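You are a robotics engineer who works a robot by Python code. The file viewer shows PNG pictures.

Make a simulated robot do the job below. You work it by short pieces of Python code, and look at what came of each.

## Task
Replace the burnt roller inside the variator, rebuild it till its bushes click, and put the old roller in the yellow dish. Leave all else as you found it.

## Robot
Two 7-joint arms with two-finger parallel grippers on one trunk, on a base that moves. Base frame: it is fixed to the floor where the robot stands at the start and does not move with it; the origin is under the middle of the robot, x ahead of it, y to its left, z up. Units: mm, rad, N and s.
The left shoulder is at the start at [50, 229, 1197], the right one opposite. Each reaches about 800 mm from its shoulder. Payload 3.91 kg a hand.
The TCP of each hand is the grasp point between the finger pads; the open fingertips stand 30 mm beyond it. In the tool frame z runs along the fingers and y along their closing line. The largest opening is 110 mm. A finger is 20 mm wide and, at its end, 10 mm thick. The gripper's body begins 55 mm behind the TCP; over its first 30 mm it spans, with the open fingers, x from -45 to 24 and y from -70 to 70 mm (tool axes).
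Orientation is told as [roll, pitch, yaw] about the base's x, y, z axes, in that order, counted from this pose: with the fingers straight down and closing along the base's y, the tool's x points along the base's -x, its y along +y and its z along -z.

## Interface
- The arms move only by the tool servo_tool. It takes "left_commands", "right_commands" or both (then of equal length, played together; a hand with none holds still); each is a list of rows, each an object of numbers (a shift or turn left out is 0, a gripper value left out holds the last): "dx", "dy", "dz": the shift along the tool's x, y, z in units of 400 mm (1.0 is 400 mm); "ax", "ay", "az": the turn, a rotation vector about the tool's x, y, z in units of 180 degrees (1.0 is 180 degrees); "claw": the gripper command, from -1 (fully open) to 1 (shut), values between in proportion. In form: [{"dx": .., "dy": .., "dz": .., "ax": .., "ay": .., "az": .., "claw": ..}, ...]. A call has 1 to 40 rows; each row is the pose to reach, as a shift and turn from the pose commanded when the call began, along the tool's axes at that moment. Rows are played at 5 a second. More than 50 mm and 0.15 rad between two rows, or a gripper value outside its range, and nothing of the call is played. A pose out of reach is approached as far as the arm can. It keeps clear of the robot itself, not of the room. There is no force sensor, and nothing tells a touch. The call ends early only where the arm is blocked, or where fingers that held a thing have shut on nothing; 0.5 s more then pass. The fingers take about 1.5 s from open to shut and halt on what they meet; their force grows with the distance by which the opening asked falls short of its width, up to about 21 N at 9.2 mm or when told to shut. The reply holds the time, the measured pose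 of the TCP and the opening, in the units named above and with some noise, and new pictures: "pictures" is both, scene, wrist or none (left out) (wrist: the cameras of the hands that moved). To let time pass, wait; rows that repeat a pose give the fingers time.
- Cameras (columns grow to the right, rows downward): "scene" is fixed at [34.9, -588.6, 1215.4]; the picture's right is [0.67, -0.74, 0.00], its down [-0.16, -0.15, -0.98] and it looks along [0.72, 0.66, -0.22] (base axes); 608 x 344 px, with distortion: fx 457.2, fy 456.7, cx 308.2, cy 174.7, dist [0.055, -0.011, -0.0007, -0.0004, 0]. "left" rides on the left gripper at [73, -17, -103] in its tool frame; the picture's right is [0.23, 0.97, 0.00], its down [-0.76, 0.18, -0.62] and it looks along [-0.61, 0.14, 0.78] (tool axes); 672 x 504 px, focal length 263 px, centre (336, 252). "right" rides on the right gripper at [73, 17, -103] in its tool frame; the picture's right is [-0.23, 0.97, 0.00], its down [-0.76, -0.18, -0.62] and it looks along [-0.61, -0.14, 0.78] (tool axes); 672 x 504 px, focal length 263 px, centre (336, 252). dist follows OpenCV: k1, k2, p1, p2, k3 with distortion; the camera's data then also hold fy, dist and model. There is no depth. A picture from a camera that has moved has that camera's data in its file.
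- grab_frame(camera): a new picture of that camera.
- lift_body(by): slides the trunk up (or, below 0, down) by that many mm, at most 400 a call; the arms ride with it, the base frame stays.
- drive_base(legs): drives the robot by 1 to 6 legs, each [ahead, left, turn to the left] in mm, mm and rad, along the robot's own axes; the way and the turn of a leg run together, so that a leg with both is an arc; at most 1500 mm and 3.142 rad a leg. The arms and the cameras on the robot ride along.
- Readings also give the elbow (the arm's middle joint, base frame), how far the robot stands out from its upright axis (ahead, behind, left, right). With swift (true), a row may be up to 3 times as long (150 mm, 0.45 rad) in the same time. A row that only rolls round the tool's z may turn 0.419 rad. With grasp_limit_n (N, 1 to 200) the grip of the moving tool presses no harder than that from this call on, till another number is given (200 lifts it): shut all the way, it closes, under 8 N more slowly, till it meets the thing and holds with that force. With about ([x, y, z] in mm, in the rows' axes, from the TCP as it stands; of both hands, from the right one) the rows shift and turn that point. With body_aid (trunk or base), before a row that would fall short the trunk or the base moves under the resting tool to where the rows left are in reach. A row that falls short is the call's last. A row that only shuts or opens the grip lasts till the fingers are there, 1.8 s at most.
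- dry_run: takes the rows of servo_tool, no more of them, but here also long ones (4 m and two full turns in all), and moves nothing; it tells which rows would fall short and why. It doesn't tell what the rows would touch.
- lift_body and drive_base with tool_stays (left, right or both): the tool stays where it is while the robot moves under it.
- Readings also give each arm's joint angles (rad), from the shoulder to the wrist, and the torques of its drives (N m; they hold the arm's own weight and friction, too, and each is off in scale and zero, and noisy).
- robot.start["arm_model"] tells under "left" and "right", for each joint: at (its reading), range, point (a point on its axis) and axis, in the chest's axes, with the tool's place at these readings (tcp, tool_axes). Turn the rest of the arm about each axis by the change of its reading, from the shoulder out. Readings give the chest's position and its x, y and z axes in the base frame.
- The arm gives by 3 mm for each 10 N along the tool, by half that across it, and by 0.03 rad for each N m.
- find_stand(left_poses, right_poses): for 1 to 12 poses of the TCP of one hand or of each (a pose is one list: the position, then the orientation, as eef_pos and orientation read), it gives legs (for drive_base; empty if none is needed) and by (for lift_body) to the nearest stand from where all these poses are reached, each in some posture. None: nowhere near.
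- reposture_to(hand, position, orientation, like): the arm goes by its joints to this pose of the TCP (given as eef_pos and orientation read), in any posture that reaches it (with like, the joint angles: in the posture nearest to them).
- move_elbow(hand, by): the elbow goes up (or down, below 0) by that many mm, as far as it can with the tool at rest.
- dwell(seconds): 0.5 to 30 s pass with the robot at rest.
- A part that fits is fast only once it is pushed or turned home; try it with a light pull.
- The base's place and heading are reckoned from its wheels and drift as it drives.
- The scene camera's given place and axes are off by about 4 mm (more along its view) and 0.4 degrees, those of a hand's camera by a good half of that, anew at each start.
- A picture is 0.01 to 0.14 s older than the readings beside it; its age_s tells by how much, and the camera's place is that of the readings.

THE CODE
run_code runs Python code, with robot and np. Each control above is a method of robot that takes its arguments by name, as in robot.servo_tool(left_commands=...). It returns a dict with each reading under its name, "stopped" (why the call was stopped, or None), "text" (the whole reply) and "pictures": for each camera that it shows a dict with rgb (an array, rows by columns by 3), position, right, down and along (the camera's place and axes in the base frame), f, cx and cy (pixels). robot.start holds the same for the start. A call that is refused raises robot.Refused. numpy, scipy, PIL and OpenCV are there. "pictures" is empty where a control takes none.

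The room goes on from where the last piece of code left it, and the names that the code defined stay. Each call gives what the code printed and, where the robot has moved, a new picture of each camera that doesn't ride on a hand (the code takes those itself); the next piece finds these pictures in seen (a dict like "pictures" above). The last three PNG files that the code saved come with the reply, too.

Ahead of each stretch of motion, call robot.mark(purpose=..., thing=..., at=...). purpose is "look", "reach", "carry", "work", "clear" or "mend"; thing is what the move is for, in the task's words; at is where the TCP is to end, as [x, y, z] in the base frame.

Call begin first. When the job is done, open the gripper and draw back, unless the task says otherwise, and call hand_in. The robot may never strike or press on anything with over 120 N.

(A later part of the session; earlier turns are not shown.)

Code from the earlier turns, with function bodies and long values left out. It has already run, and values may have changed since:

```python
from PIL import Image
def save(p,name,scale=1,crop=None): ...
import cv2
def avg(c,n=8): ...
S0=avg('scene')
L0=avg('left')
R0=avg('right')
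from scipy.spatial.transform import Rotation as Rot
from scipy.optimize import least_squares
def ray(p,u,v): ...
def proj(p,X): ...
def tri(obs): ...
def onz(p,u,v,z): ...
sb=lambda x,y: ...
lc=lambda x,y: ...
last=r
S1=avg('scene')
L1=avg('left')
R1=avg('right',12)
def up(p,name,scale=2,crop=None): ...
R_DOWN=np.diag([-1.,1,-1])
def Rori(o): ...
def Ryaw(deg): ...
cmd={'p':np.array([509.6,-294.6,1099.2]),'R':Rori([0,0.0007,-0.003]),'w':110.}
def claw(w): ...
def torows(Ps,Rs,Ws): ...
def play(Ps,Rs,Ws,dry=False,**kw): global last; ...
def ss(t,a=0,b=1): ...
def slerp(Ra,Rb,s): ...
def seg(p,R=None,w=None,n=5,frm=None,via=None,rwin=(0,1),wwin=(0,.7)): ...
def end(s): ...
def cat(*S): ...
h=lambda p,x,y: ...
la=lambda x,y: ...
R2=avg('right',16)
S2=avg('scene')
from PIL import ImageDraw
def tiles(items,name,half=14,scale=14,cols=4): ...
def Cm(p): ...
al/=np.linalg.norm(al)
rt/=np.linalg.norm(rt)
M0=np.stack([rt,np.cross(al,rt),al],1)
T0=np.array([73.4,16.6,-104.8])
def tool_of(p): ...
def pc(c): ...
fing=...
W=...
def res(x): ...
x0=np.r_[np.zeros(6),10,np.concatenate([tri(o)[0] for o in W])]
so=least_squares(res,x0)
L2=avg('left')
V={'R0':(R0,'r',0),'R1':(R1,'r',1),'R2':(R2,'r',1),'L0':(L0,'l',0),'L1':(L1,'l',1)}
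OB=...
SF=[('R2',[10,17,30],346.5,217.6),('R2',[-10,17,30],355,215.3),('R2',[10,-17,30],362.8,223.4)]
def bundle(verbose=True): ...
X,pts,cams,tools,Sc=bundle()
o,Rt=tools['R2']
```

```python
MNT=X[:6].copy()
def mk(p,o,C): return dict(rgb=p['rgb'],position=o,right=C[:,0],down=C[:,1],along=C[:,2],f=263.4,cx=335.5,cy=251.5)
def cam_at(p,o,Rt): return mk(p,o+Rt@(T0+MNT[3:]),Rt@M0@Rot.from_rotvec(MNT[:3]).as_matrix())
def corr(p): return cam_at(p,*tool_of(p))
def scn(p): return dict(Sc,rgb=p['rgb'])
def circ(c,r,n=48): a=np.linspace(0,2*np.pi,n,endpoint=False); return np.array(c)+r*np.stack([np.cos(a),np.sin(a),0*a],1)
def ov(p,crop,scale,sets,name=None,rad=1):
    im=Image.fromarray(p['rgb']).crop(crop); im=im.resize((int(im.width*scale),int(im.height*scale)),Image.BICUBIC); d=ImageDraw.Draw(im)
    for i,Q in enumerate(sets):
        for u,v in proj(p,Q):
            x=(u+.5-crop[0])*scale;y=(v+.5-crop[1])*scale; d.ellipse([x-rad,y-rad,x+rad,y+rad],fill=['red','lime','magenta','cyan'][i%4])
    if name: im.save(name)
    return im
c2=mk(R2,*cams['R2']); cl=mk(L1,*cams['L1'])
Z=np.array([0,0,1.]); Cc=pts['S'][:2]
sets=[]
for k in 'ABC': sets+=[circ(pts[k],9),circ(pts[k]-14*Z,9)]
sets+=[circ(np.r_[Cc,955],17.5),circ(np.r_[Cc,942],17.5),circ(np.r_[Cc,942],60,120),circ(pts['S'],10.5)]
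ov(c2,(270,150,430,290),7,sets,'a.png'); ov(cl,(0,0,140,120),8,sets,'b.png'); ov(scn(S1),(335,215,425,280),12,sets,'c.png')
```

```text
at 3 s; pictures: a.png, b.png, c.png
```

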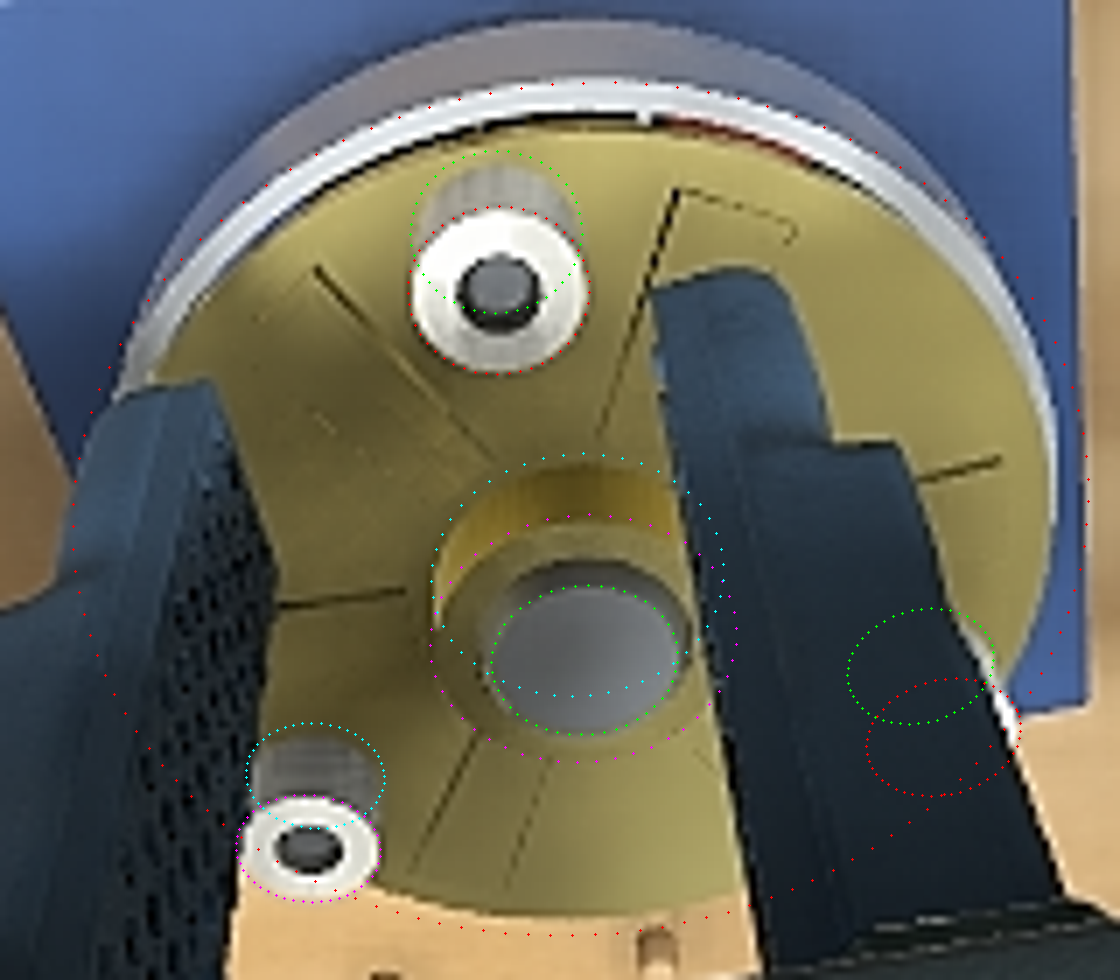

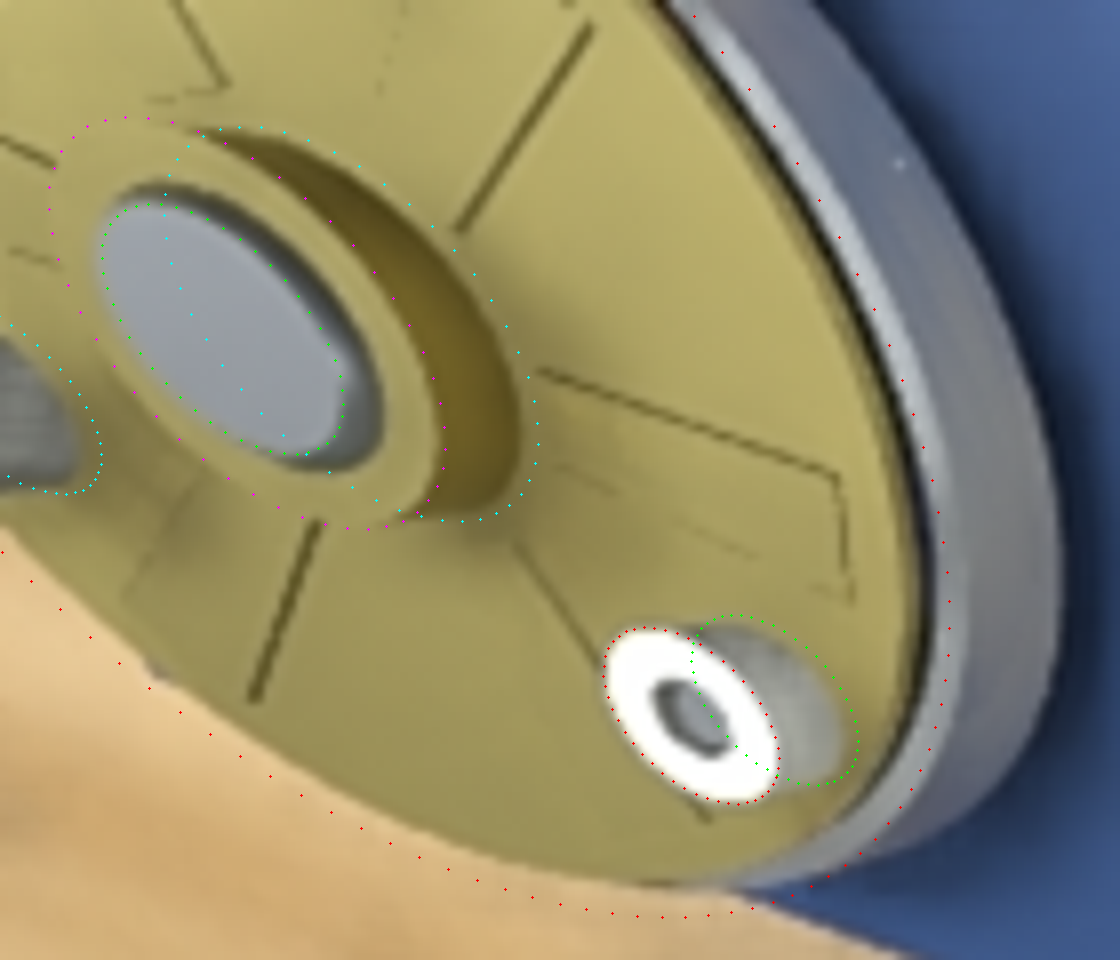

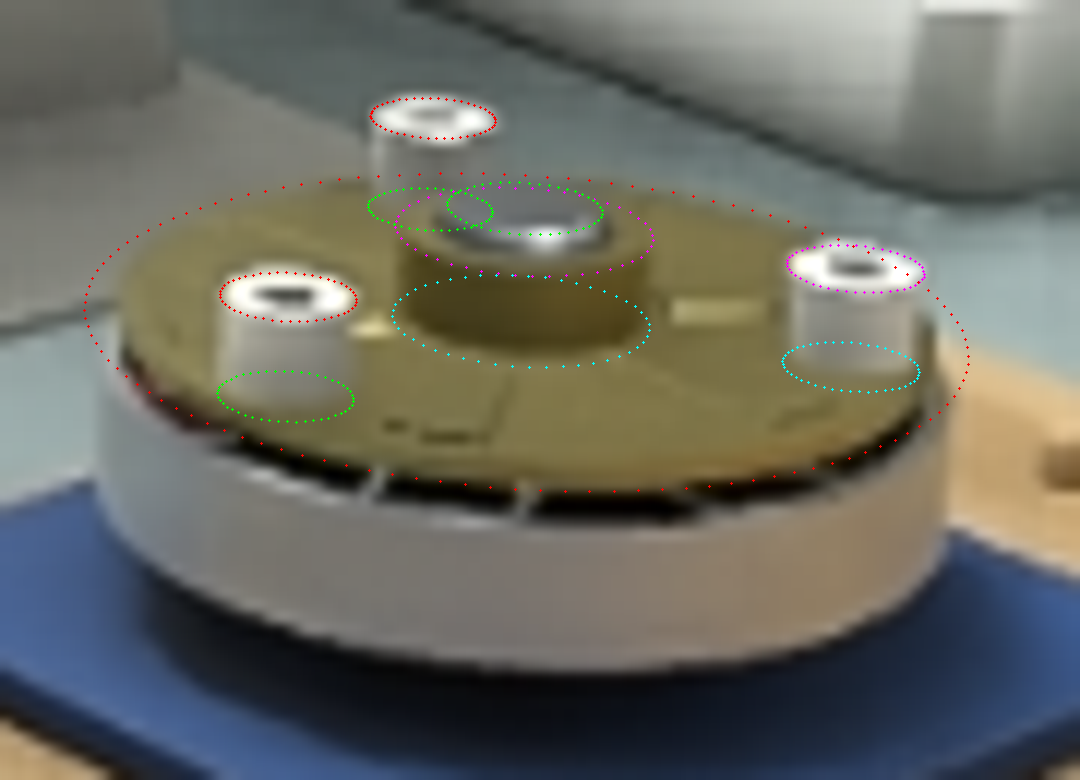

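```python
robot.mark(purpose='reach',thing='first bush',at=[596.8,-190.3,975])
r=play(*seg([596.8,-190.3,975],n=5,w=28,via=[[596.8,-190.3,1005]],wwin=(0,.2)))
R3=avg('right',16); S3=avg('scene'); print(tool_of(R3)[0],Rot.from_matrix(tool_of(R3)[1]@R_DOWN).as_euler('xyz')*1e3)
c3=corr(R3)
sets=[]
for k in 'ABC': sets+=[circ(pts[k],8.75),circ(pts[k]-12*Z,8.75)]
o,Rt=tool_of(R3)
ov(c3,(260,160,420,300),7,sets+[circ(o+Rt@[0,0,20],4)],'a.png'); ov(scn(S3),(335,215,425,280),12,sets,'c.png')
```

```text
t 4.8 cmd [ 596.8 -190.3  975. ] meas [596.8, -189.8, 977.0] [0.001, 0.004, -0.179] open 28.1 tq [17.46, 1.46, 4.94, -1.12, -0.02, 0.01, -0.05] chest z 1195.6
[ 596.93 -189.53  976.5 ] [   0.86    3.88 -177.4 ]
at 5 s; pictures: scene, a.png, c.png
```

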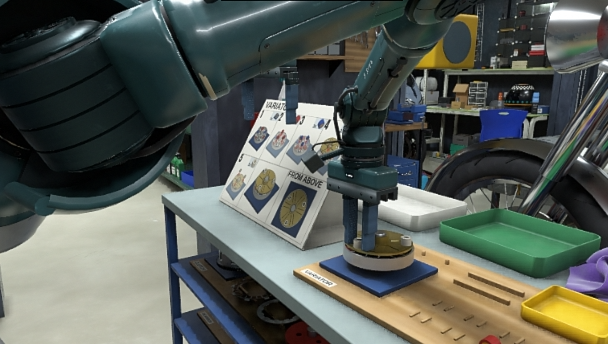

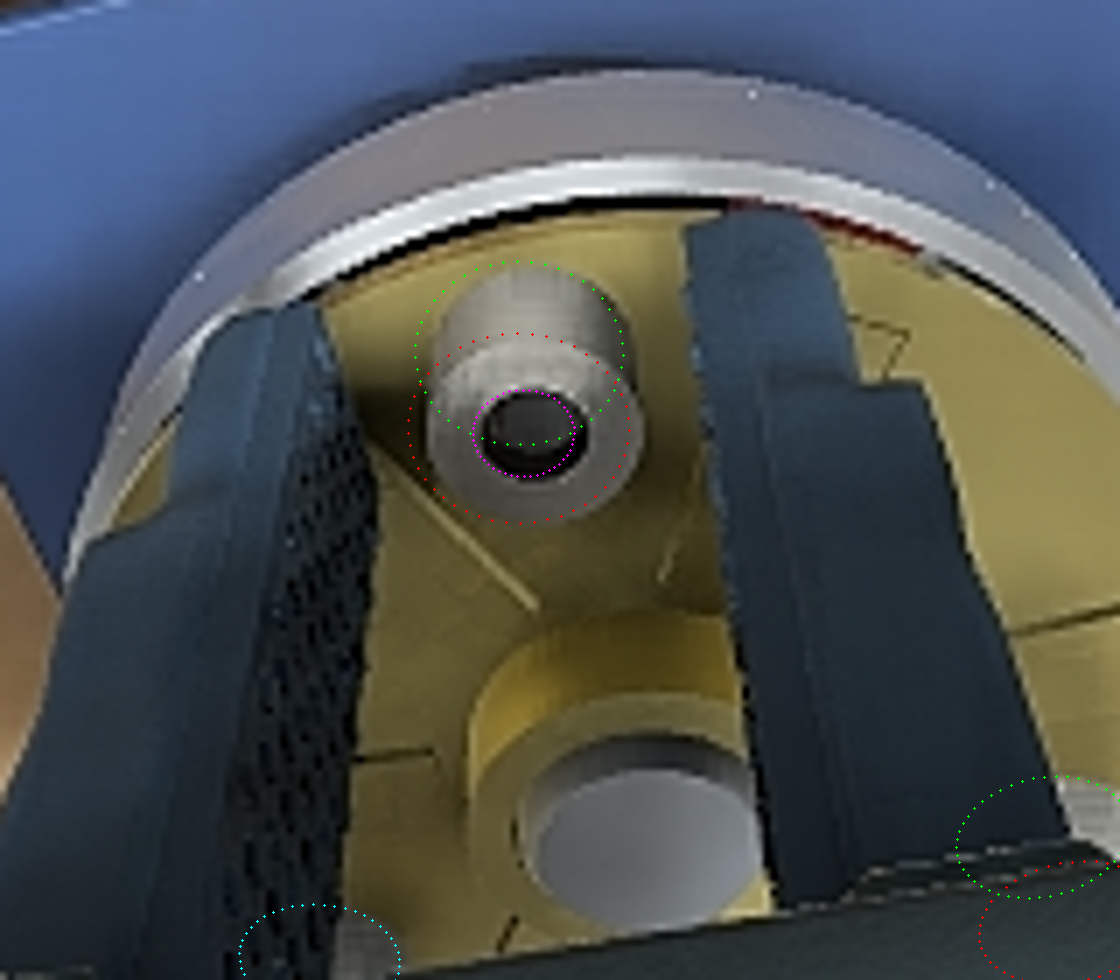

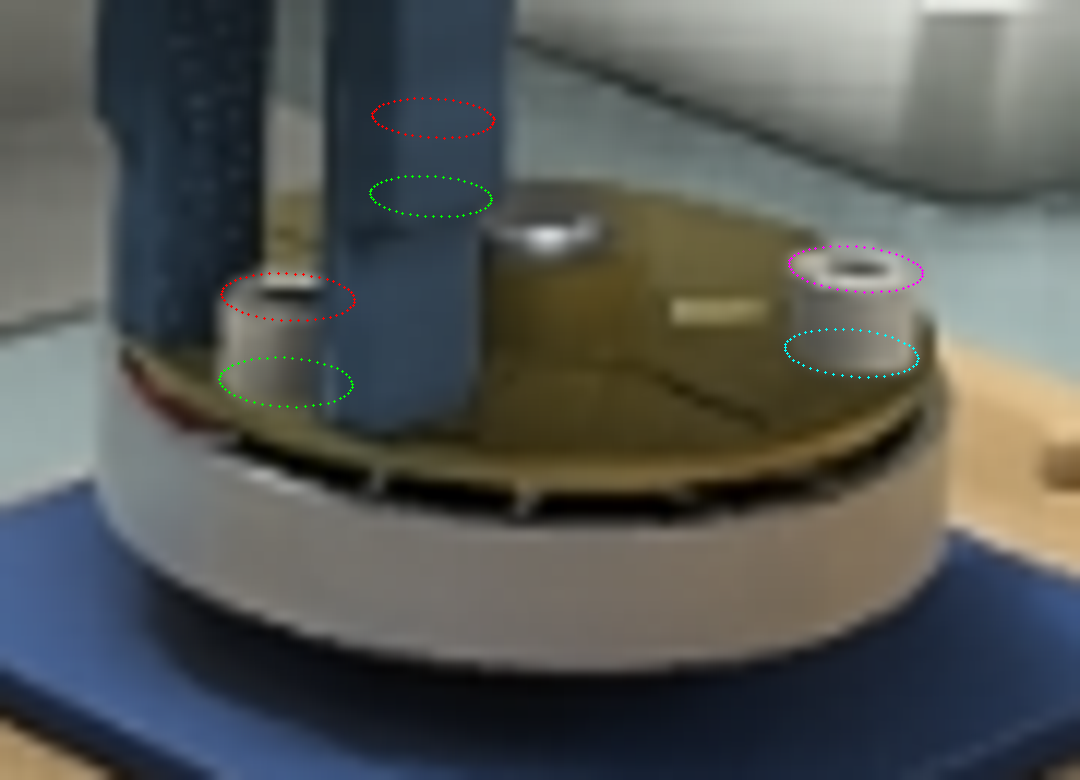

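```python
IM={}
def snap(n,k=12,left=False):
    p=avg('right',k); p['cmd']=dict(cmd); p['S']=avg('scene',6); p['rd']=last
    if left: p['L']=avg('left',6)
    IM[n]=p; o,Rt=tool_of(p); print(n,'tool',o,Rot.from_matrix(Rt@R_DOWN).as_euler('xyz')*1e3); return p
def grip(w,**kw): return play([cmd['p']],[cmd['R']],[w],**kw)
robot.mark(purpose='work',thing='first bush',at=[596.8,-190,1008])
grip(0)
p=snap('A_on')
play(*seg([596.8,-190.1,1008],n=7))
q=snap('A_up',left=True)
def side(ims,name):
    out=Image.new('RGB',(sum(i.width for i in ims),max(i.height for i in ims))); x=0
    for i in ims: out.paste(i,(x,0)); x+=i.width
    out.save(name)
side([ov(p,(280,160,400,290),6,[]),ov(q,(280,160,400,290),6,[])],'a.png'); ov(q['S'],(335,205,425,280),12,[],'b.png')
```

```text
t 5.5 cmd [ 596.8 -190.3  975. ] meas [596.3, -189.3, 977.0] [0.003, 0.004, -0.177] open 16.2 tq [17.01, 1.72, 4.47, -1.53, -0.16, 0.32, -0.09] chest z 1195.5
A_on tool [ 597.06 -188.93  976.29] [   1.8     3.79 -177.26]
t 7.2 cmd [ 596.8 -190.1 1008. ] meas [595.0, -190.3, 1009.6] [0.001, 0.004, -0.177] open 16.2 tq [17.29, 1.81, 5.4, -1.37, 0.18, 0.12, -0.07] chest z 1195.6
A_up tool [ 596.29 -191.47 1007.37] [  -0.17    3.12 -177.65]
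at 7 s; pictures: scene, a.png, b.png
```

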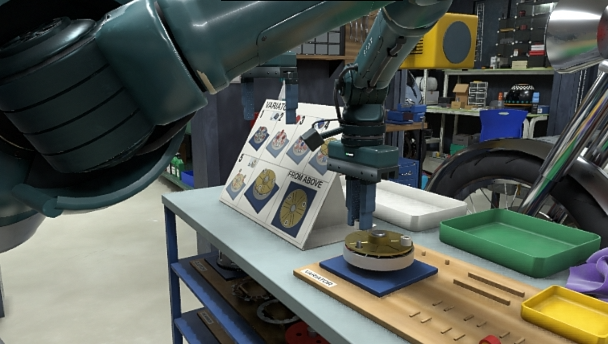

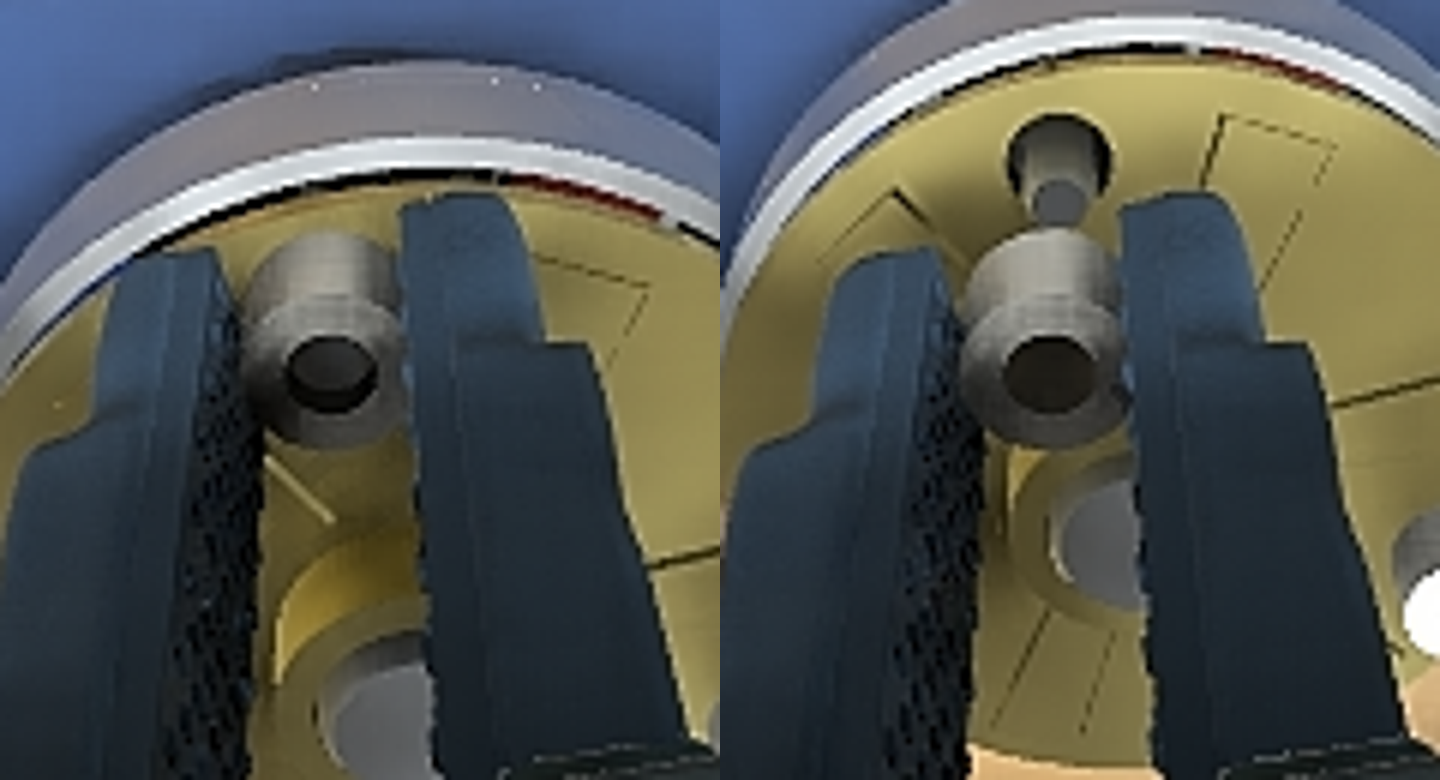

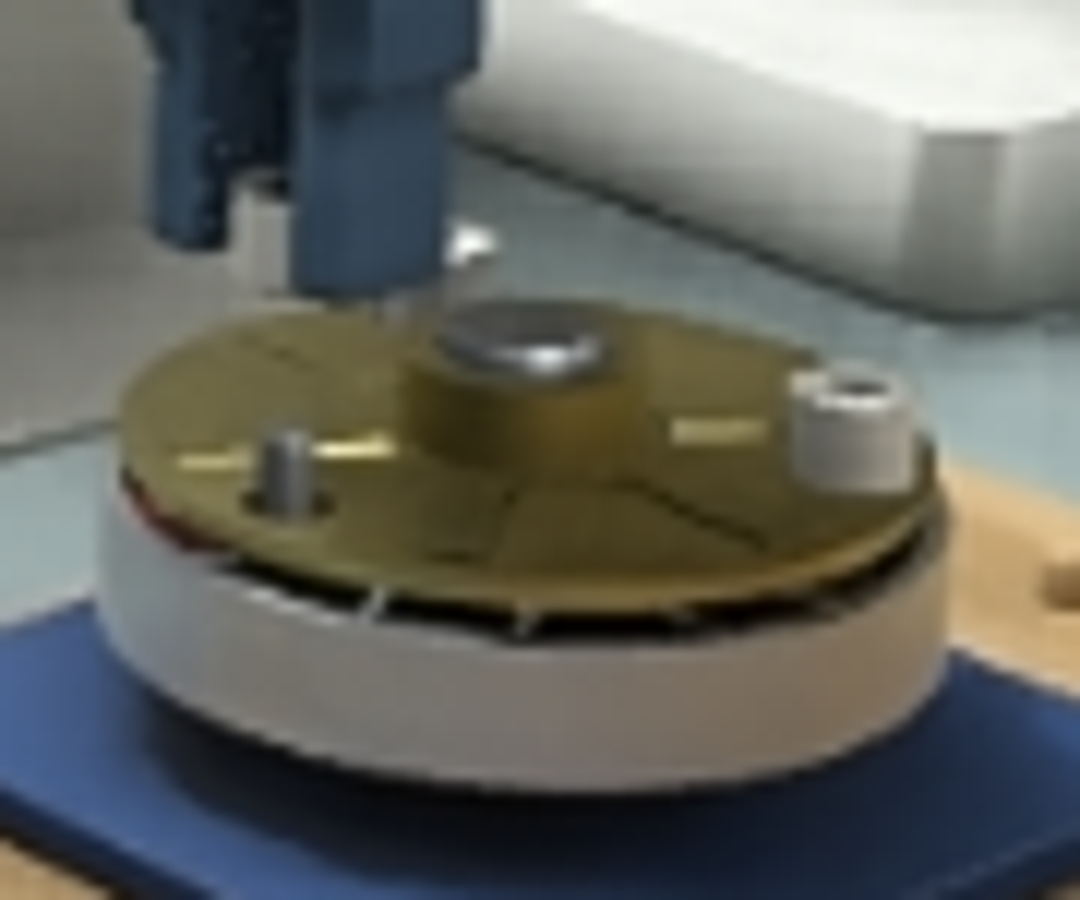

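```python
def ortho(p,z,xr,yr,s=4,grid=20,sets=[]):
    xs=np.arange(xr[1],xr[0],-1/s); ys=np.arange(yr[1],yr[0],-1/s)
    G=np.stack(list(np.meshgrid(xs,ys,indexing='ij'))+[np.full((len(xs),len(ys)),float(z))],-1)
    uv=proj(p,G.reshape(-1,3)).reshape(len(xs),len(ys),2).astype(np.float32)
    im=Image.fromarray(cv2.remap(p['rgb'],uv[...,0],uv[...,1],cv2.INTER_CUBIC)); d=ImageDraw.Draw(im)
    if grid:
        gx=np.arange(np.ceil(xr[0]/grid)*grid,xr[1],grid); gy=np.arange(np.ceil(yr[0]/grid)*grid,yr[1],grid)
        for x in gx:
            d.text((2,(xr[1]-x)*s-5),str(int(x)),fill='red')
            for y in gy: a=(yr[1]-y)*s;b=(xr[1]-x)*s; d.ellipse([a-1,b-1,a+1,b+1],fill='red')
        for y in gy: d.text(((yr[1]-y)*s-10,2),str(int(y)),fill='red')
    for i,Q in enumerate(sets):
        for q in np.atleast_2d(Q): a=(yr[1]-q[1])*s;b=(xr[1]-q[0])*s; d.ellipse([a-1,b-1,a+1,b+1],fill=['lime','cyan','magenta'][i%3])
    return im
c1=mk(R1,*cams['R1'])
ortho(c1,891.5,(460,800),(-560,-40),2.6).save('a.png'); ortho(c2,891.5,(460,800),(-560,-40),2.6).save('b.png')
for t in (6,8,10): print(t,proj(Sc,pts['b1']-t*Z)-proj(Sc,pts['b1']), proj(cl,pts['b3']-t*Z)-proj(cl,pts['b3']),proj(c2,pts['b1']-t*Z)-proj(c2,pts['b1']))
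ortho(scn(S1),891.5,(460,800),(-560,-40),2.6).save('c.png')
```

```text
6 [[-0.13  3.77]] [[ 2.56 -1.3 ]] [[ 1.71 -2.29]]
8 [[-0.18  5.03]] [[ 3.39 -1.72]] [[ 2.27 -3.03]]
10 [[-0.22  6.28]] [[ 4.22 -2.14]] [[ 2.81 -3.76]]
at 7 s; pictures: a.png, b.png, c.png
```

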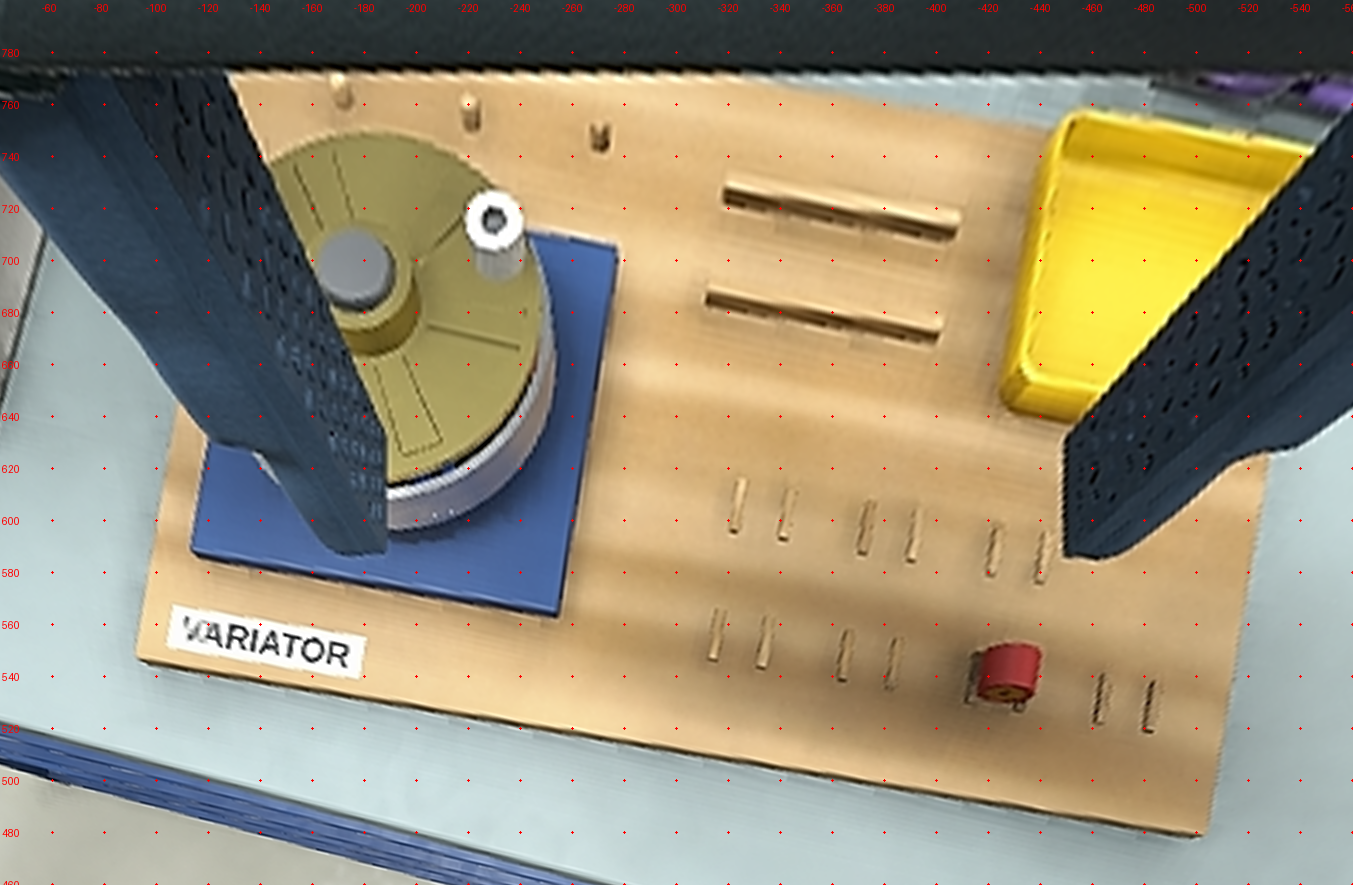

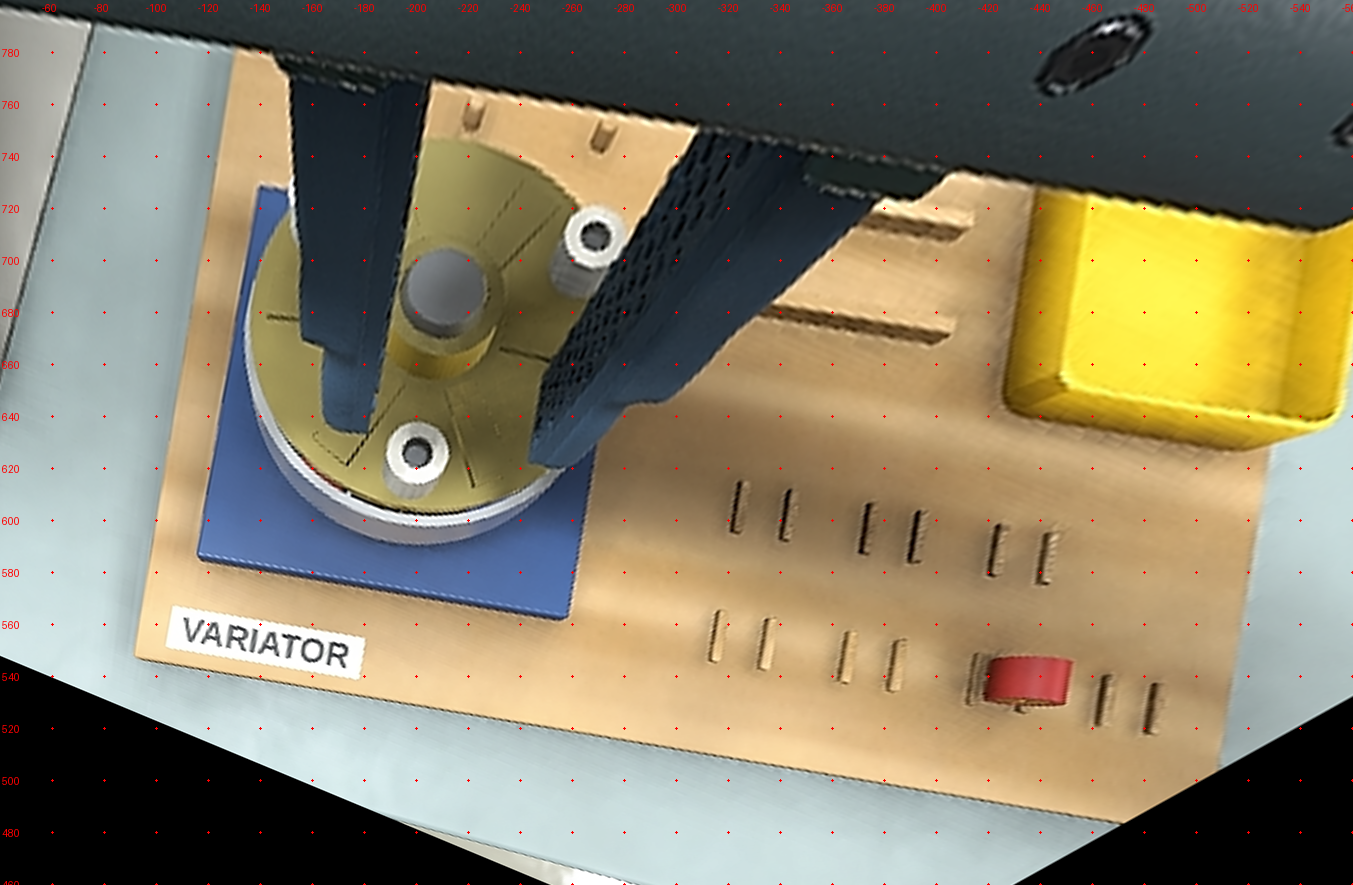

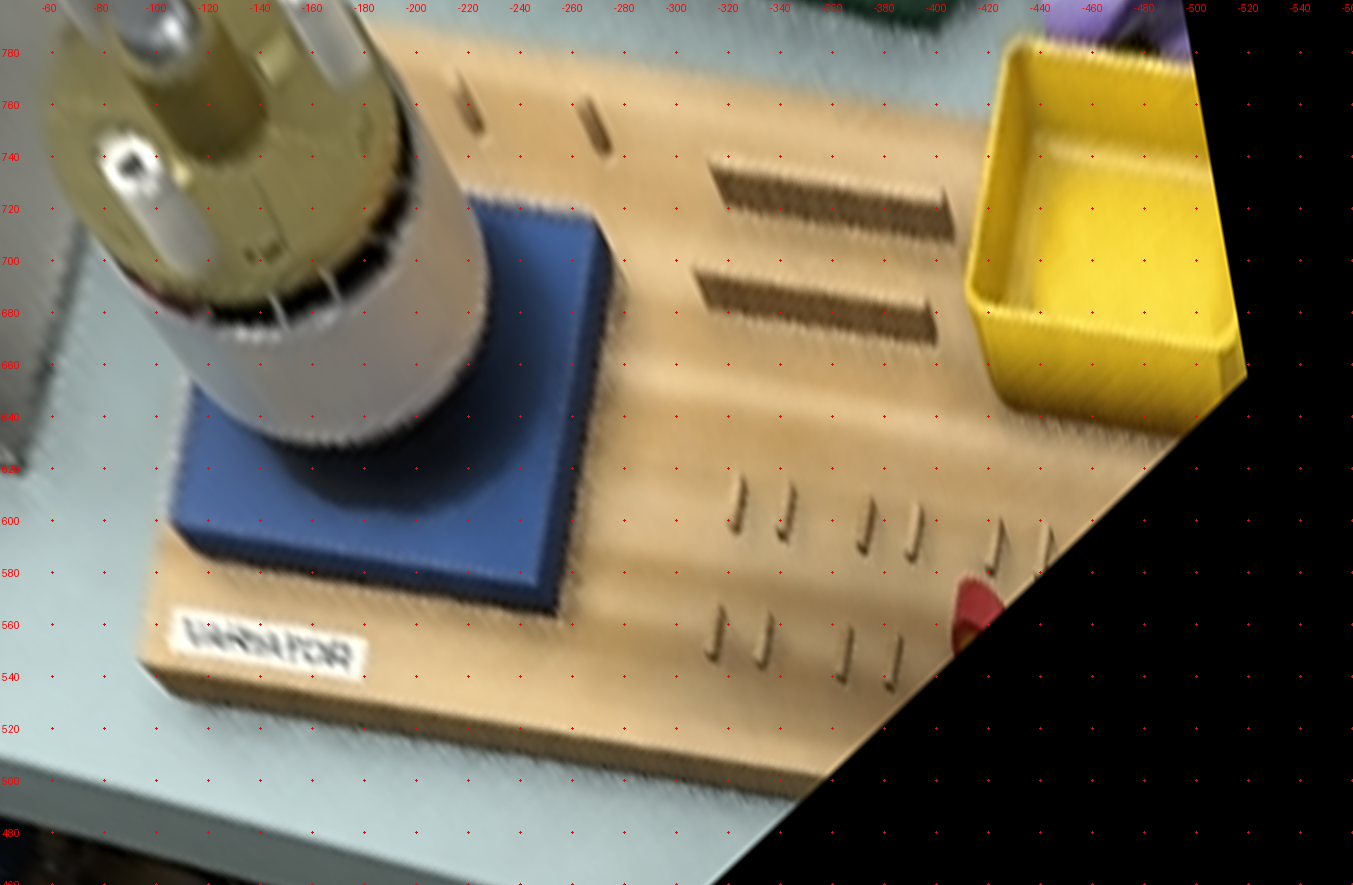

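```python
PARK={'A':np.array([545,-286,923.3]),'B':np.array([581,-292,923.3]),'C':np.array([617,-298,923.3])}
YAW={'A':-10,'B':-35,'C':15}
def carry_to(p,R=None,n=8,h=12,nd=3,top=None,w=None):
    p=np.array(p,float); top=top or cmd['p'][2]
    a=seg(p+h*Z,R,w,n=n,via=[np.r_[p[:2],top+4],np.r_[p[:2],top-8]],rwin=(0,.8))
    # drop the nearly idle last row so that the approach flows into the set-down
    b=([p+h*Z*k for k in np.linspace(1,0,nd+1)[1:]**1.5],[a[1][-1]]*nd,[a[2][-1]]*nd)
    return cat(a,b)
s=carry_to(PARK['A'],n=7); print(np.array(s[0]))
robot.mark(purpose='carry',thing='first bush',at=PARK['A'].tolist())
play(*s); p=snap('A_down')
robot.mark(purpose='clear',thing='first bush',at=(PARK['A']+40*Z).tolist())
grip(28); q=snap('A_rel')
side([ov(p,(280,160,400,290),6,[]),ov(q,(280,160,400,290),6,[])],'a.png')
```

```text
[[ 592.51 -198.05 1008.3 ]
 [ 581.44 -218.55 1008.69]
 [ 566.31 -246.54 1007.31]
 [ 550.9  -275.07  996.42]
 [ 545.39 -285.27  967.62]
 [ 545.01 -285.99  944.34]
 [ 545.   -286.    935.3 ]
 [ 545.   -286.    929.83]
 [ 545.   -286.    925.61]
 [ 545.   -286.    923.3 ]]
t 9.4 cmd [ 545.  -286.   923.3] meas [544.9, -287.9, 925.7] [0.001, 0.004, -0.179] open 16.2 tq [12.74, 4.62, 3.92, -0.53, -0.1, -0.09, -0.03] chest z 1195.5
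A_down tool [ 545.57 -287.31  924.17] [  -0.6     1.91 -178.73]
t 10.0 cmd [ 545.  -286.   923.3] meas [543.8, -287.7, 924.3] [0.001, 0.004, -0.177] open 27.8 tq [13.87, 4.67, 4.6, -0.66, -0.01, 0.03, -0.07] chest z 1195.4
A_rel tool [ 544.38 -287.82  924.69] [  -1.28    3.21 -176.74]
at 10 s; pictures: scene, a.png
```

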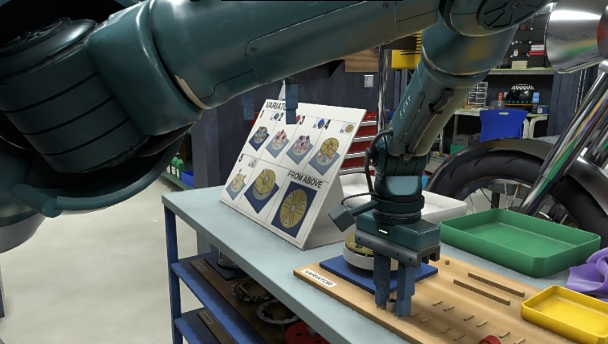

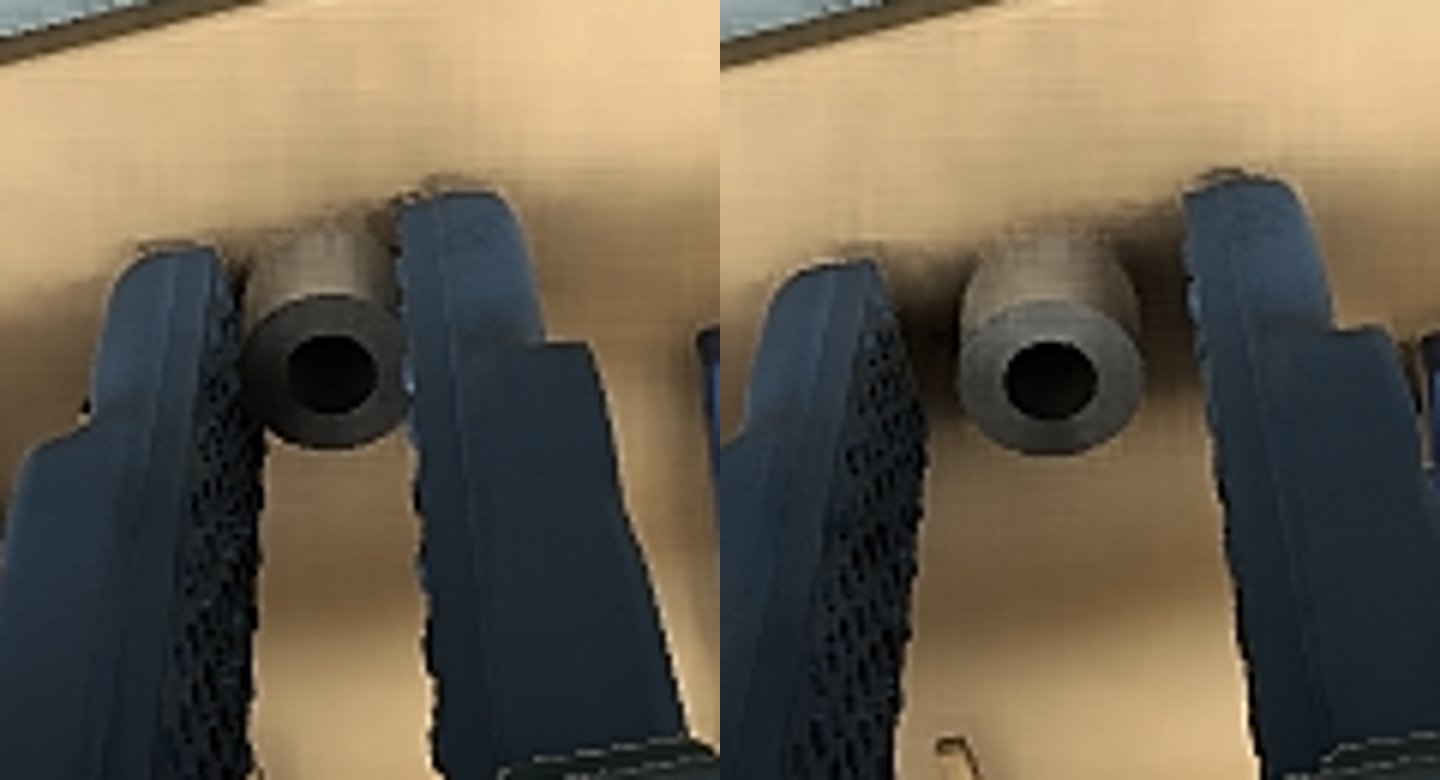

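```python
from scipy.ndimage import map_coordinates, gaussian_filter
def rounded(W,r=25):
    """polyline with rounded corners -> dense points"""
    W=[np.array(w,float) for w in W]; out=[W[0]]
    for i in range(1,len(W)-1):
        a,b,c=W[i-1],W[i],W[i+1]; la=np.linalg.norm(a-b); lc=np.linalg.norm(c-b)
        ri=r[i-1] if np.ndim(r) else r
        if la<1e-6 or lc<1e-6: out.append(b); continue
        p0=b+(a-b)*min(ri/la,1 if i==1 else .5); p2=b+(c-b)*min(ri/lc,1 if i==len(W)-2 else .5)
        for u in np.linspace(0,1,20): out.append((1-u)**2*p0+2*u*(1-u)*b+u*u*p2)
    out.append(W[-1]); return np.array(out)
def route(W,R=None,w=None,n=None,r=25,rwin=(.2,.85),wwin=(.2,.6),v=24):
    B=rounded([cmd['p']]+list(W),r); L=np.r_[0,np.cumsum(np.linalg.norm(np.diff(B,axis=0),axis=1)+1e-9)]
    R=cmd['R'] if R is None else R; w=cmd['w'] if w is None else w
    ang=np.linalg.norm(Rot.from_matrix(cmd['R'].T@R).as_rotvec())
    n=n or int(max(np.ceil(L[-1]/v)+1,np.ceil(ang*1.5/.145/(rwin[1]-rwin[0])),3))
    T=np.arange(1,n+1)/n
    return ([np.array([np.interp(ss(t)*L[-1],L,B[:,j]) for j in range(3)]) for t in T],[slerp(cmd['R'],R,ss(t,*rwin)) for t in T],[cmd['w']+(w-cmd['w'])*float(np.clip((t-wwin[0])/(wwin[1]-wwin[0]),0,1)) for t in T])
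def edge_score(p,c,rs,img=None,dr=.35):
    s=0
    for r in rs:
        a=proj(p,circ(c,r-dr,72)); b=proj(p,circ(c,r+dr,72))
        va=np.stack([map_coordinates(img[...,k],[a[:,1],a[:,0]],order=1) for k in range(3)],1); vb=np.stack([map_coordinates(img[...,k],[b[:,1],b[:,0]],order=1) for k in range(3)],1)
        s+=np.mean(np.sqrt(np.linalg.norm(va-vb,axis=1)))
    return s
def fitc(p,c,rs,span=3):
    img=gaussian_filter(np.log(p['rgb'].astype(float)+15),(.6,.6,0)); c=np.array(c,float)
    for sp,st in [(span,.5),(.5,.1)]:
        g=np.arange(-sp,sp+1e-6,st); best=max(((edge_score(p,c+[a,b,0],rs,img),a,b) for a in g for b in g)); c=c+[best[1],best[2],0]
    return c
def ccam(p): return cam_at(p,p['cmd']['p']+[0,0,1.2],tool_of(p)[1])   # camera tied to the commanded place
def inhand(p,zt=20.3,rs=(4.3,8.75)):
    c=cam_at(p,np.zeros(3),R_DOWN); return fitc(c,[0,0,-zt],rs)
IM['A_pre']=dict(R3,cmd=IM['A_on']['cmd'])
for n in ['A_pre','A_on','A_up','A_down','A_rel']: print(n,inhand(IM[n]))
PARK['B'][2]=PARK['C'][2]=923.8
s=route([[545,-286,1008],[657,-239.8,1008],[657,-239.8,996]],Ryaw(YAW['B']),r=[45,25]); print(np.array(s[0]))
robot.mark(purpose='reach',thing='second bush',at=[657,-239.8,975])
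play(*s); p=snap('B_hov'); c=ccam(p)
b=fitc(c,pts['B'],(4.3,8.75)); sh=fitc(c,pts['S'],(10.6,)); print(b,sh)
ov(c,(260,140,440,300),6,[circ(b,8.75),circ(b,4.3),circ(sh,10.6)],'a.png')
```

```text
A_pre [  0.5   0.8 -20.3]
A_on [  0.6   0.1 -20.3]
A_up [  0.5  -0.  -20.3]
A_down [  0.6   0.1 -20.3]
A_rel [  1.2  -0.1 -20.3]
[[ 545.   -286.    928.75]
 [ 545.   -286.    943.54]
 [ 545.06 -285.98  965.34]
 [ 551.03 -283.51  990.69]
 [ 572.47 -274.67 1006.38]
 [ 598.99 -263.73 1008.  ]
 [ 623.46 -253.64 1008.  ]
 [ 643.58 -245.34 1007.31]
 [ 655.6  -240.38 1001.15]
 [ 657.   -239.8   996.  ]]
t 12.4 cmd [ 657.  -239.8  996. ] meas [656.0, -240.1, 997.8] [0.0, 0.0, -0.611] open 27.8 tq [17.93, 2.22, 4.78, -1.94, -0.06, 0.0, -0.1] chest z 1195.5
B_hov tool [ 656.79 -238.89  996.78] [   2.68   -1.67 -611.26]
[ 658.36 -238.98  955.95] [ 642.56 -196.69  958.32]
at 12 s; pictures: scene, a.png
```

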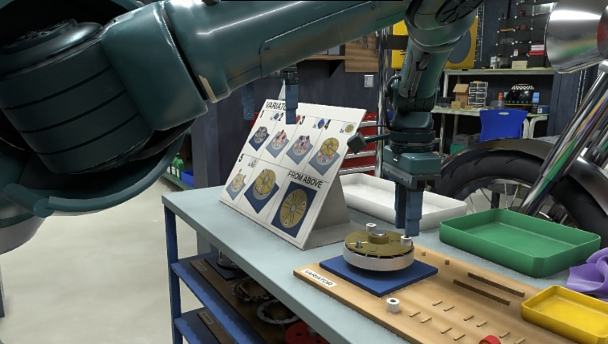

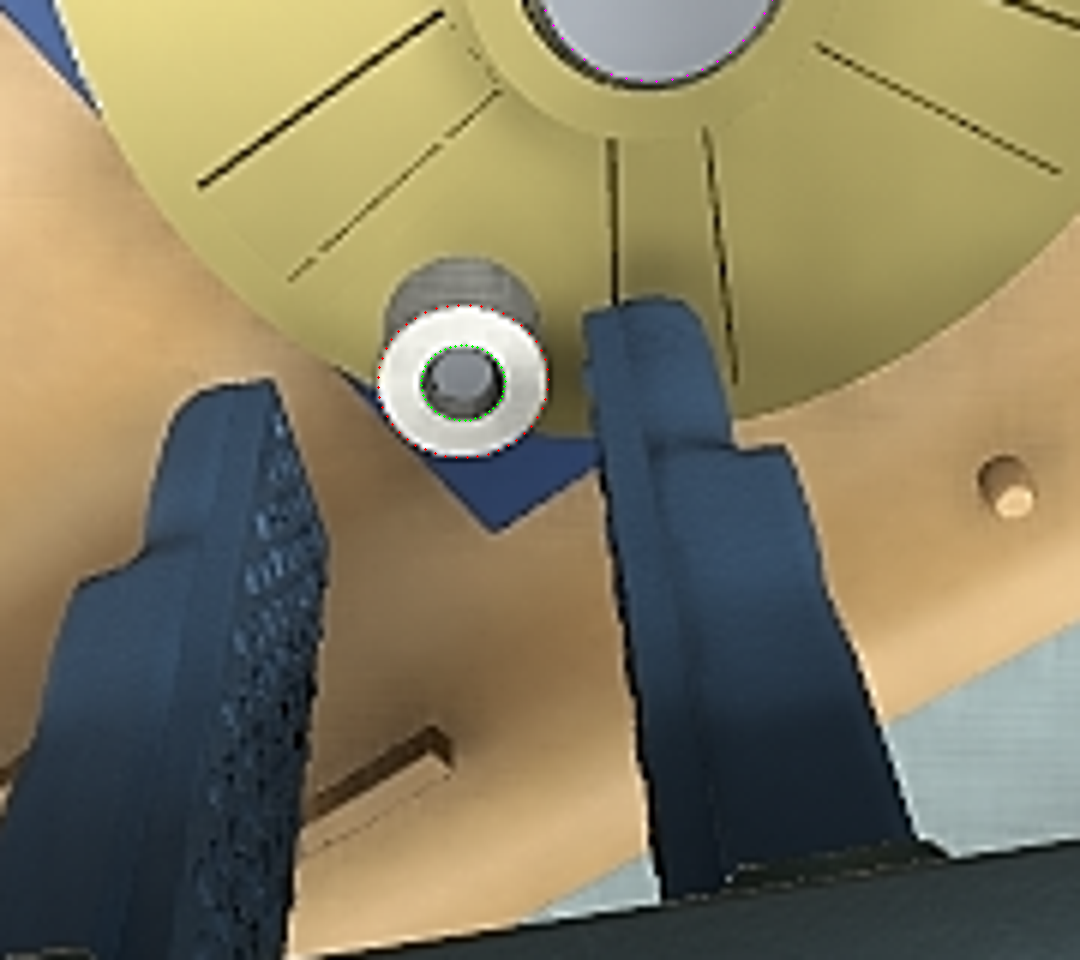

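```python
PIN={'A':np.array([596.8,-190.1,975]),'B':np.array([658.1,-238.9,975])}
def pull_off(k,name):
    robot.mark(purpose='reach',thing=name,at=PIN[k].tolist())
    play(*seg(PIN[k],n=3,via=[PIN[k]+12*Z])); a=snap(k+'_pre'); e=inhand(a); print(e)
    assert np.linalg.norm(e[:2])<2.5
    robot.mark(purpose='work',thing=name,at=(PIN[k]+33*Z).tolist())
    grip(0); p=snap(k+'_on')
    play(*seg(PIN[k]+33*Z,n=6)); q=snap(k+'_up',left=True)
    print(inhand(p),inhand(q))
    side([ov(p,(280,160,400,290),6,[]),ov(q,(280,160,400,290),6,[])],'a.png')
pull_off('B','second bush')
```

```text
t 13.6 cmd [ 658.1 -238.9  975. ] meas [656.1, -238.2, 976.6] [0.0, -0.002, -0.611] open 27.8 tq [19.37, 1.8, 4.91, -1.48, 0.08, 0.08, -0.1] chest z 1196.6
B_pre tool [ 657.15 -239.81  975.33] [   1.7    -2.15 -613.37]
[  0.5   0.1 -20.3]
t 14.4 cmd [ 658.1 -238.9  975. ] meas [656.3, -238.0, 976.7] [0.0, -0.002, -0.611] open 15.8 tq [18.2, 2.75, 4.94, -1.83, 0.03, 0.16, -0.06] chest z 1196.6
B_on tool [ 657.35 -239.61  975.33] [   1.55   -2.09 -613.13]
t 15.9 cmd [ 658.1 -238.9 1008. ] meas [657.9, -239.1, 1010.4] [0.0, 0.0, -0.611] open 15.8 tq [18.54, 2.51, 5.21, -1.94, 0.14, 0.12, -0.1] chest z 1196.6
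B_up tool [ 657.31 -238.12 1009.41] [   1.53   -3.24 -612.06]
[  0.5  -0.1 -20.3] [  0.4  -0.1 -20.3]
at 16 s; pictures: scene, a.png
```

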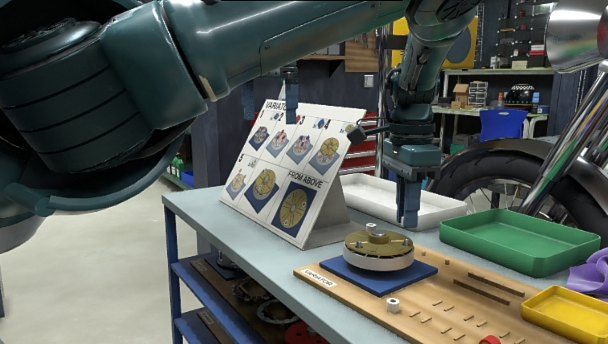

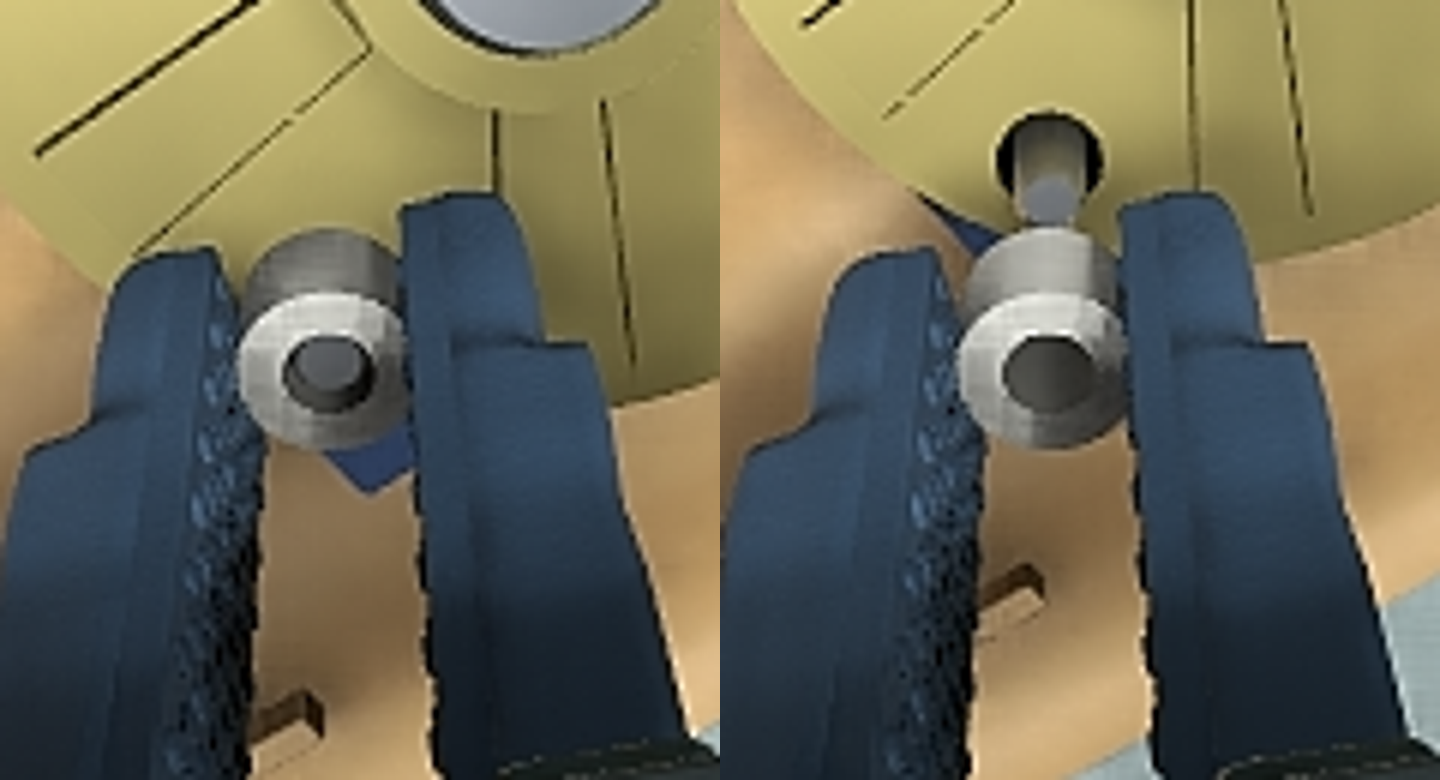

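```python
def park(k,name):
    robot.mark(purpose='carry',thing=name,at=PARK[k].tolist())
    P=PARK[k]
    a=route([np.r_[P[:2],cmd['p'][2]],P+7*Z],Ryaw(-10),r=45,rwin=(0,.8))
    play(*cat(a,([P+2*Z,P],[a[1][-1]]*2,[0,0]))); p=snap(k+'_down')
    robot.mark(purpose='clear',thing=name,at=(P+40*Z).tolist())
    grip(28); q=snap(k+'_rel'); print(inhand(p),inhand(q))
    side([ov(p,(280,160,400,290),6,[]),ov(q,(280,160,400,290),6,[])],'b.png')
park('B','second bush')
s=route([[581,-292,1008],[670.6,-162.3,1008],[670.6,-162.3,996]],Ryaw(YAW['C']),r=[40,25])
robot.mark(purpose='reach',thing='third bush',at=[670.6,-162.3,975])
play(*s); p=snap('C_hov'); c=ccam(p)
b=fitc(c,pts['C'],(4.3,8.75)); sh=fitc(c,pts['S'],(10.6,)); print(b,sh)
ov(c,(260,140,440,300),6,[circ(b,8.75),circ(b,4.3),circ(sh,10.6)],'a.png')
```

```text
t 18.3 cmd [ 581.  -292.   923.8] meas [579.8, -293.1, 926.1] [0.002, 0.001, -0.18] open 15.8 tq [15.78, 4.19, 4.67, -0.62, 0.09, 0.06, -0.05] chest z 1197.1
B_down tool [ 579.97 -292.19  925.4 ] [   0.88    2.54 -180.79]
t 18.9 cmd [ 581.  -292.   923.8] meas [579.8, -293.1, 926.1] [0.002, 0.002, -0.171] open 28.2 tq [15.43, 3.91, 5.02, -0.9, 0.07, 0.07, -0.07] chest z 1197.1
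B_rel tool [ 580.77 -292.49  923.96] [   1.07    2.99 -172.49]
[  0.4  -0.1 -20.3] [  0.4  -0.1 -20.3]
t 21.2 cmd [ 670.6 -162.3  996. ] meas [644.4, -198.4, 1009.1] [0.004, -0.003, 0.206] open 28.2 tq [18.0, 2.47, 5.81, -1.61, 0.18, 0.13, -0.09] chest z 1196.9
C_hov tool [ 645.09 -197.48 1009.  ] [  4.53  -2.39 205.25]
[ 668.89 -160.46  955.95] [ 644.86 -198.69  958.32]
at 21 s; pictures: scene, b.png, a.png
```

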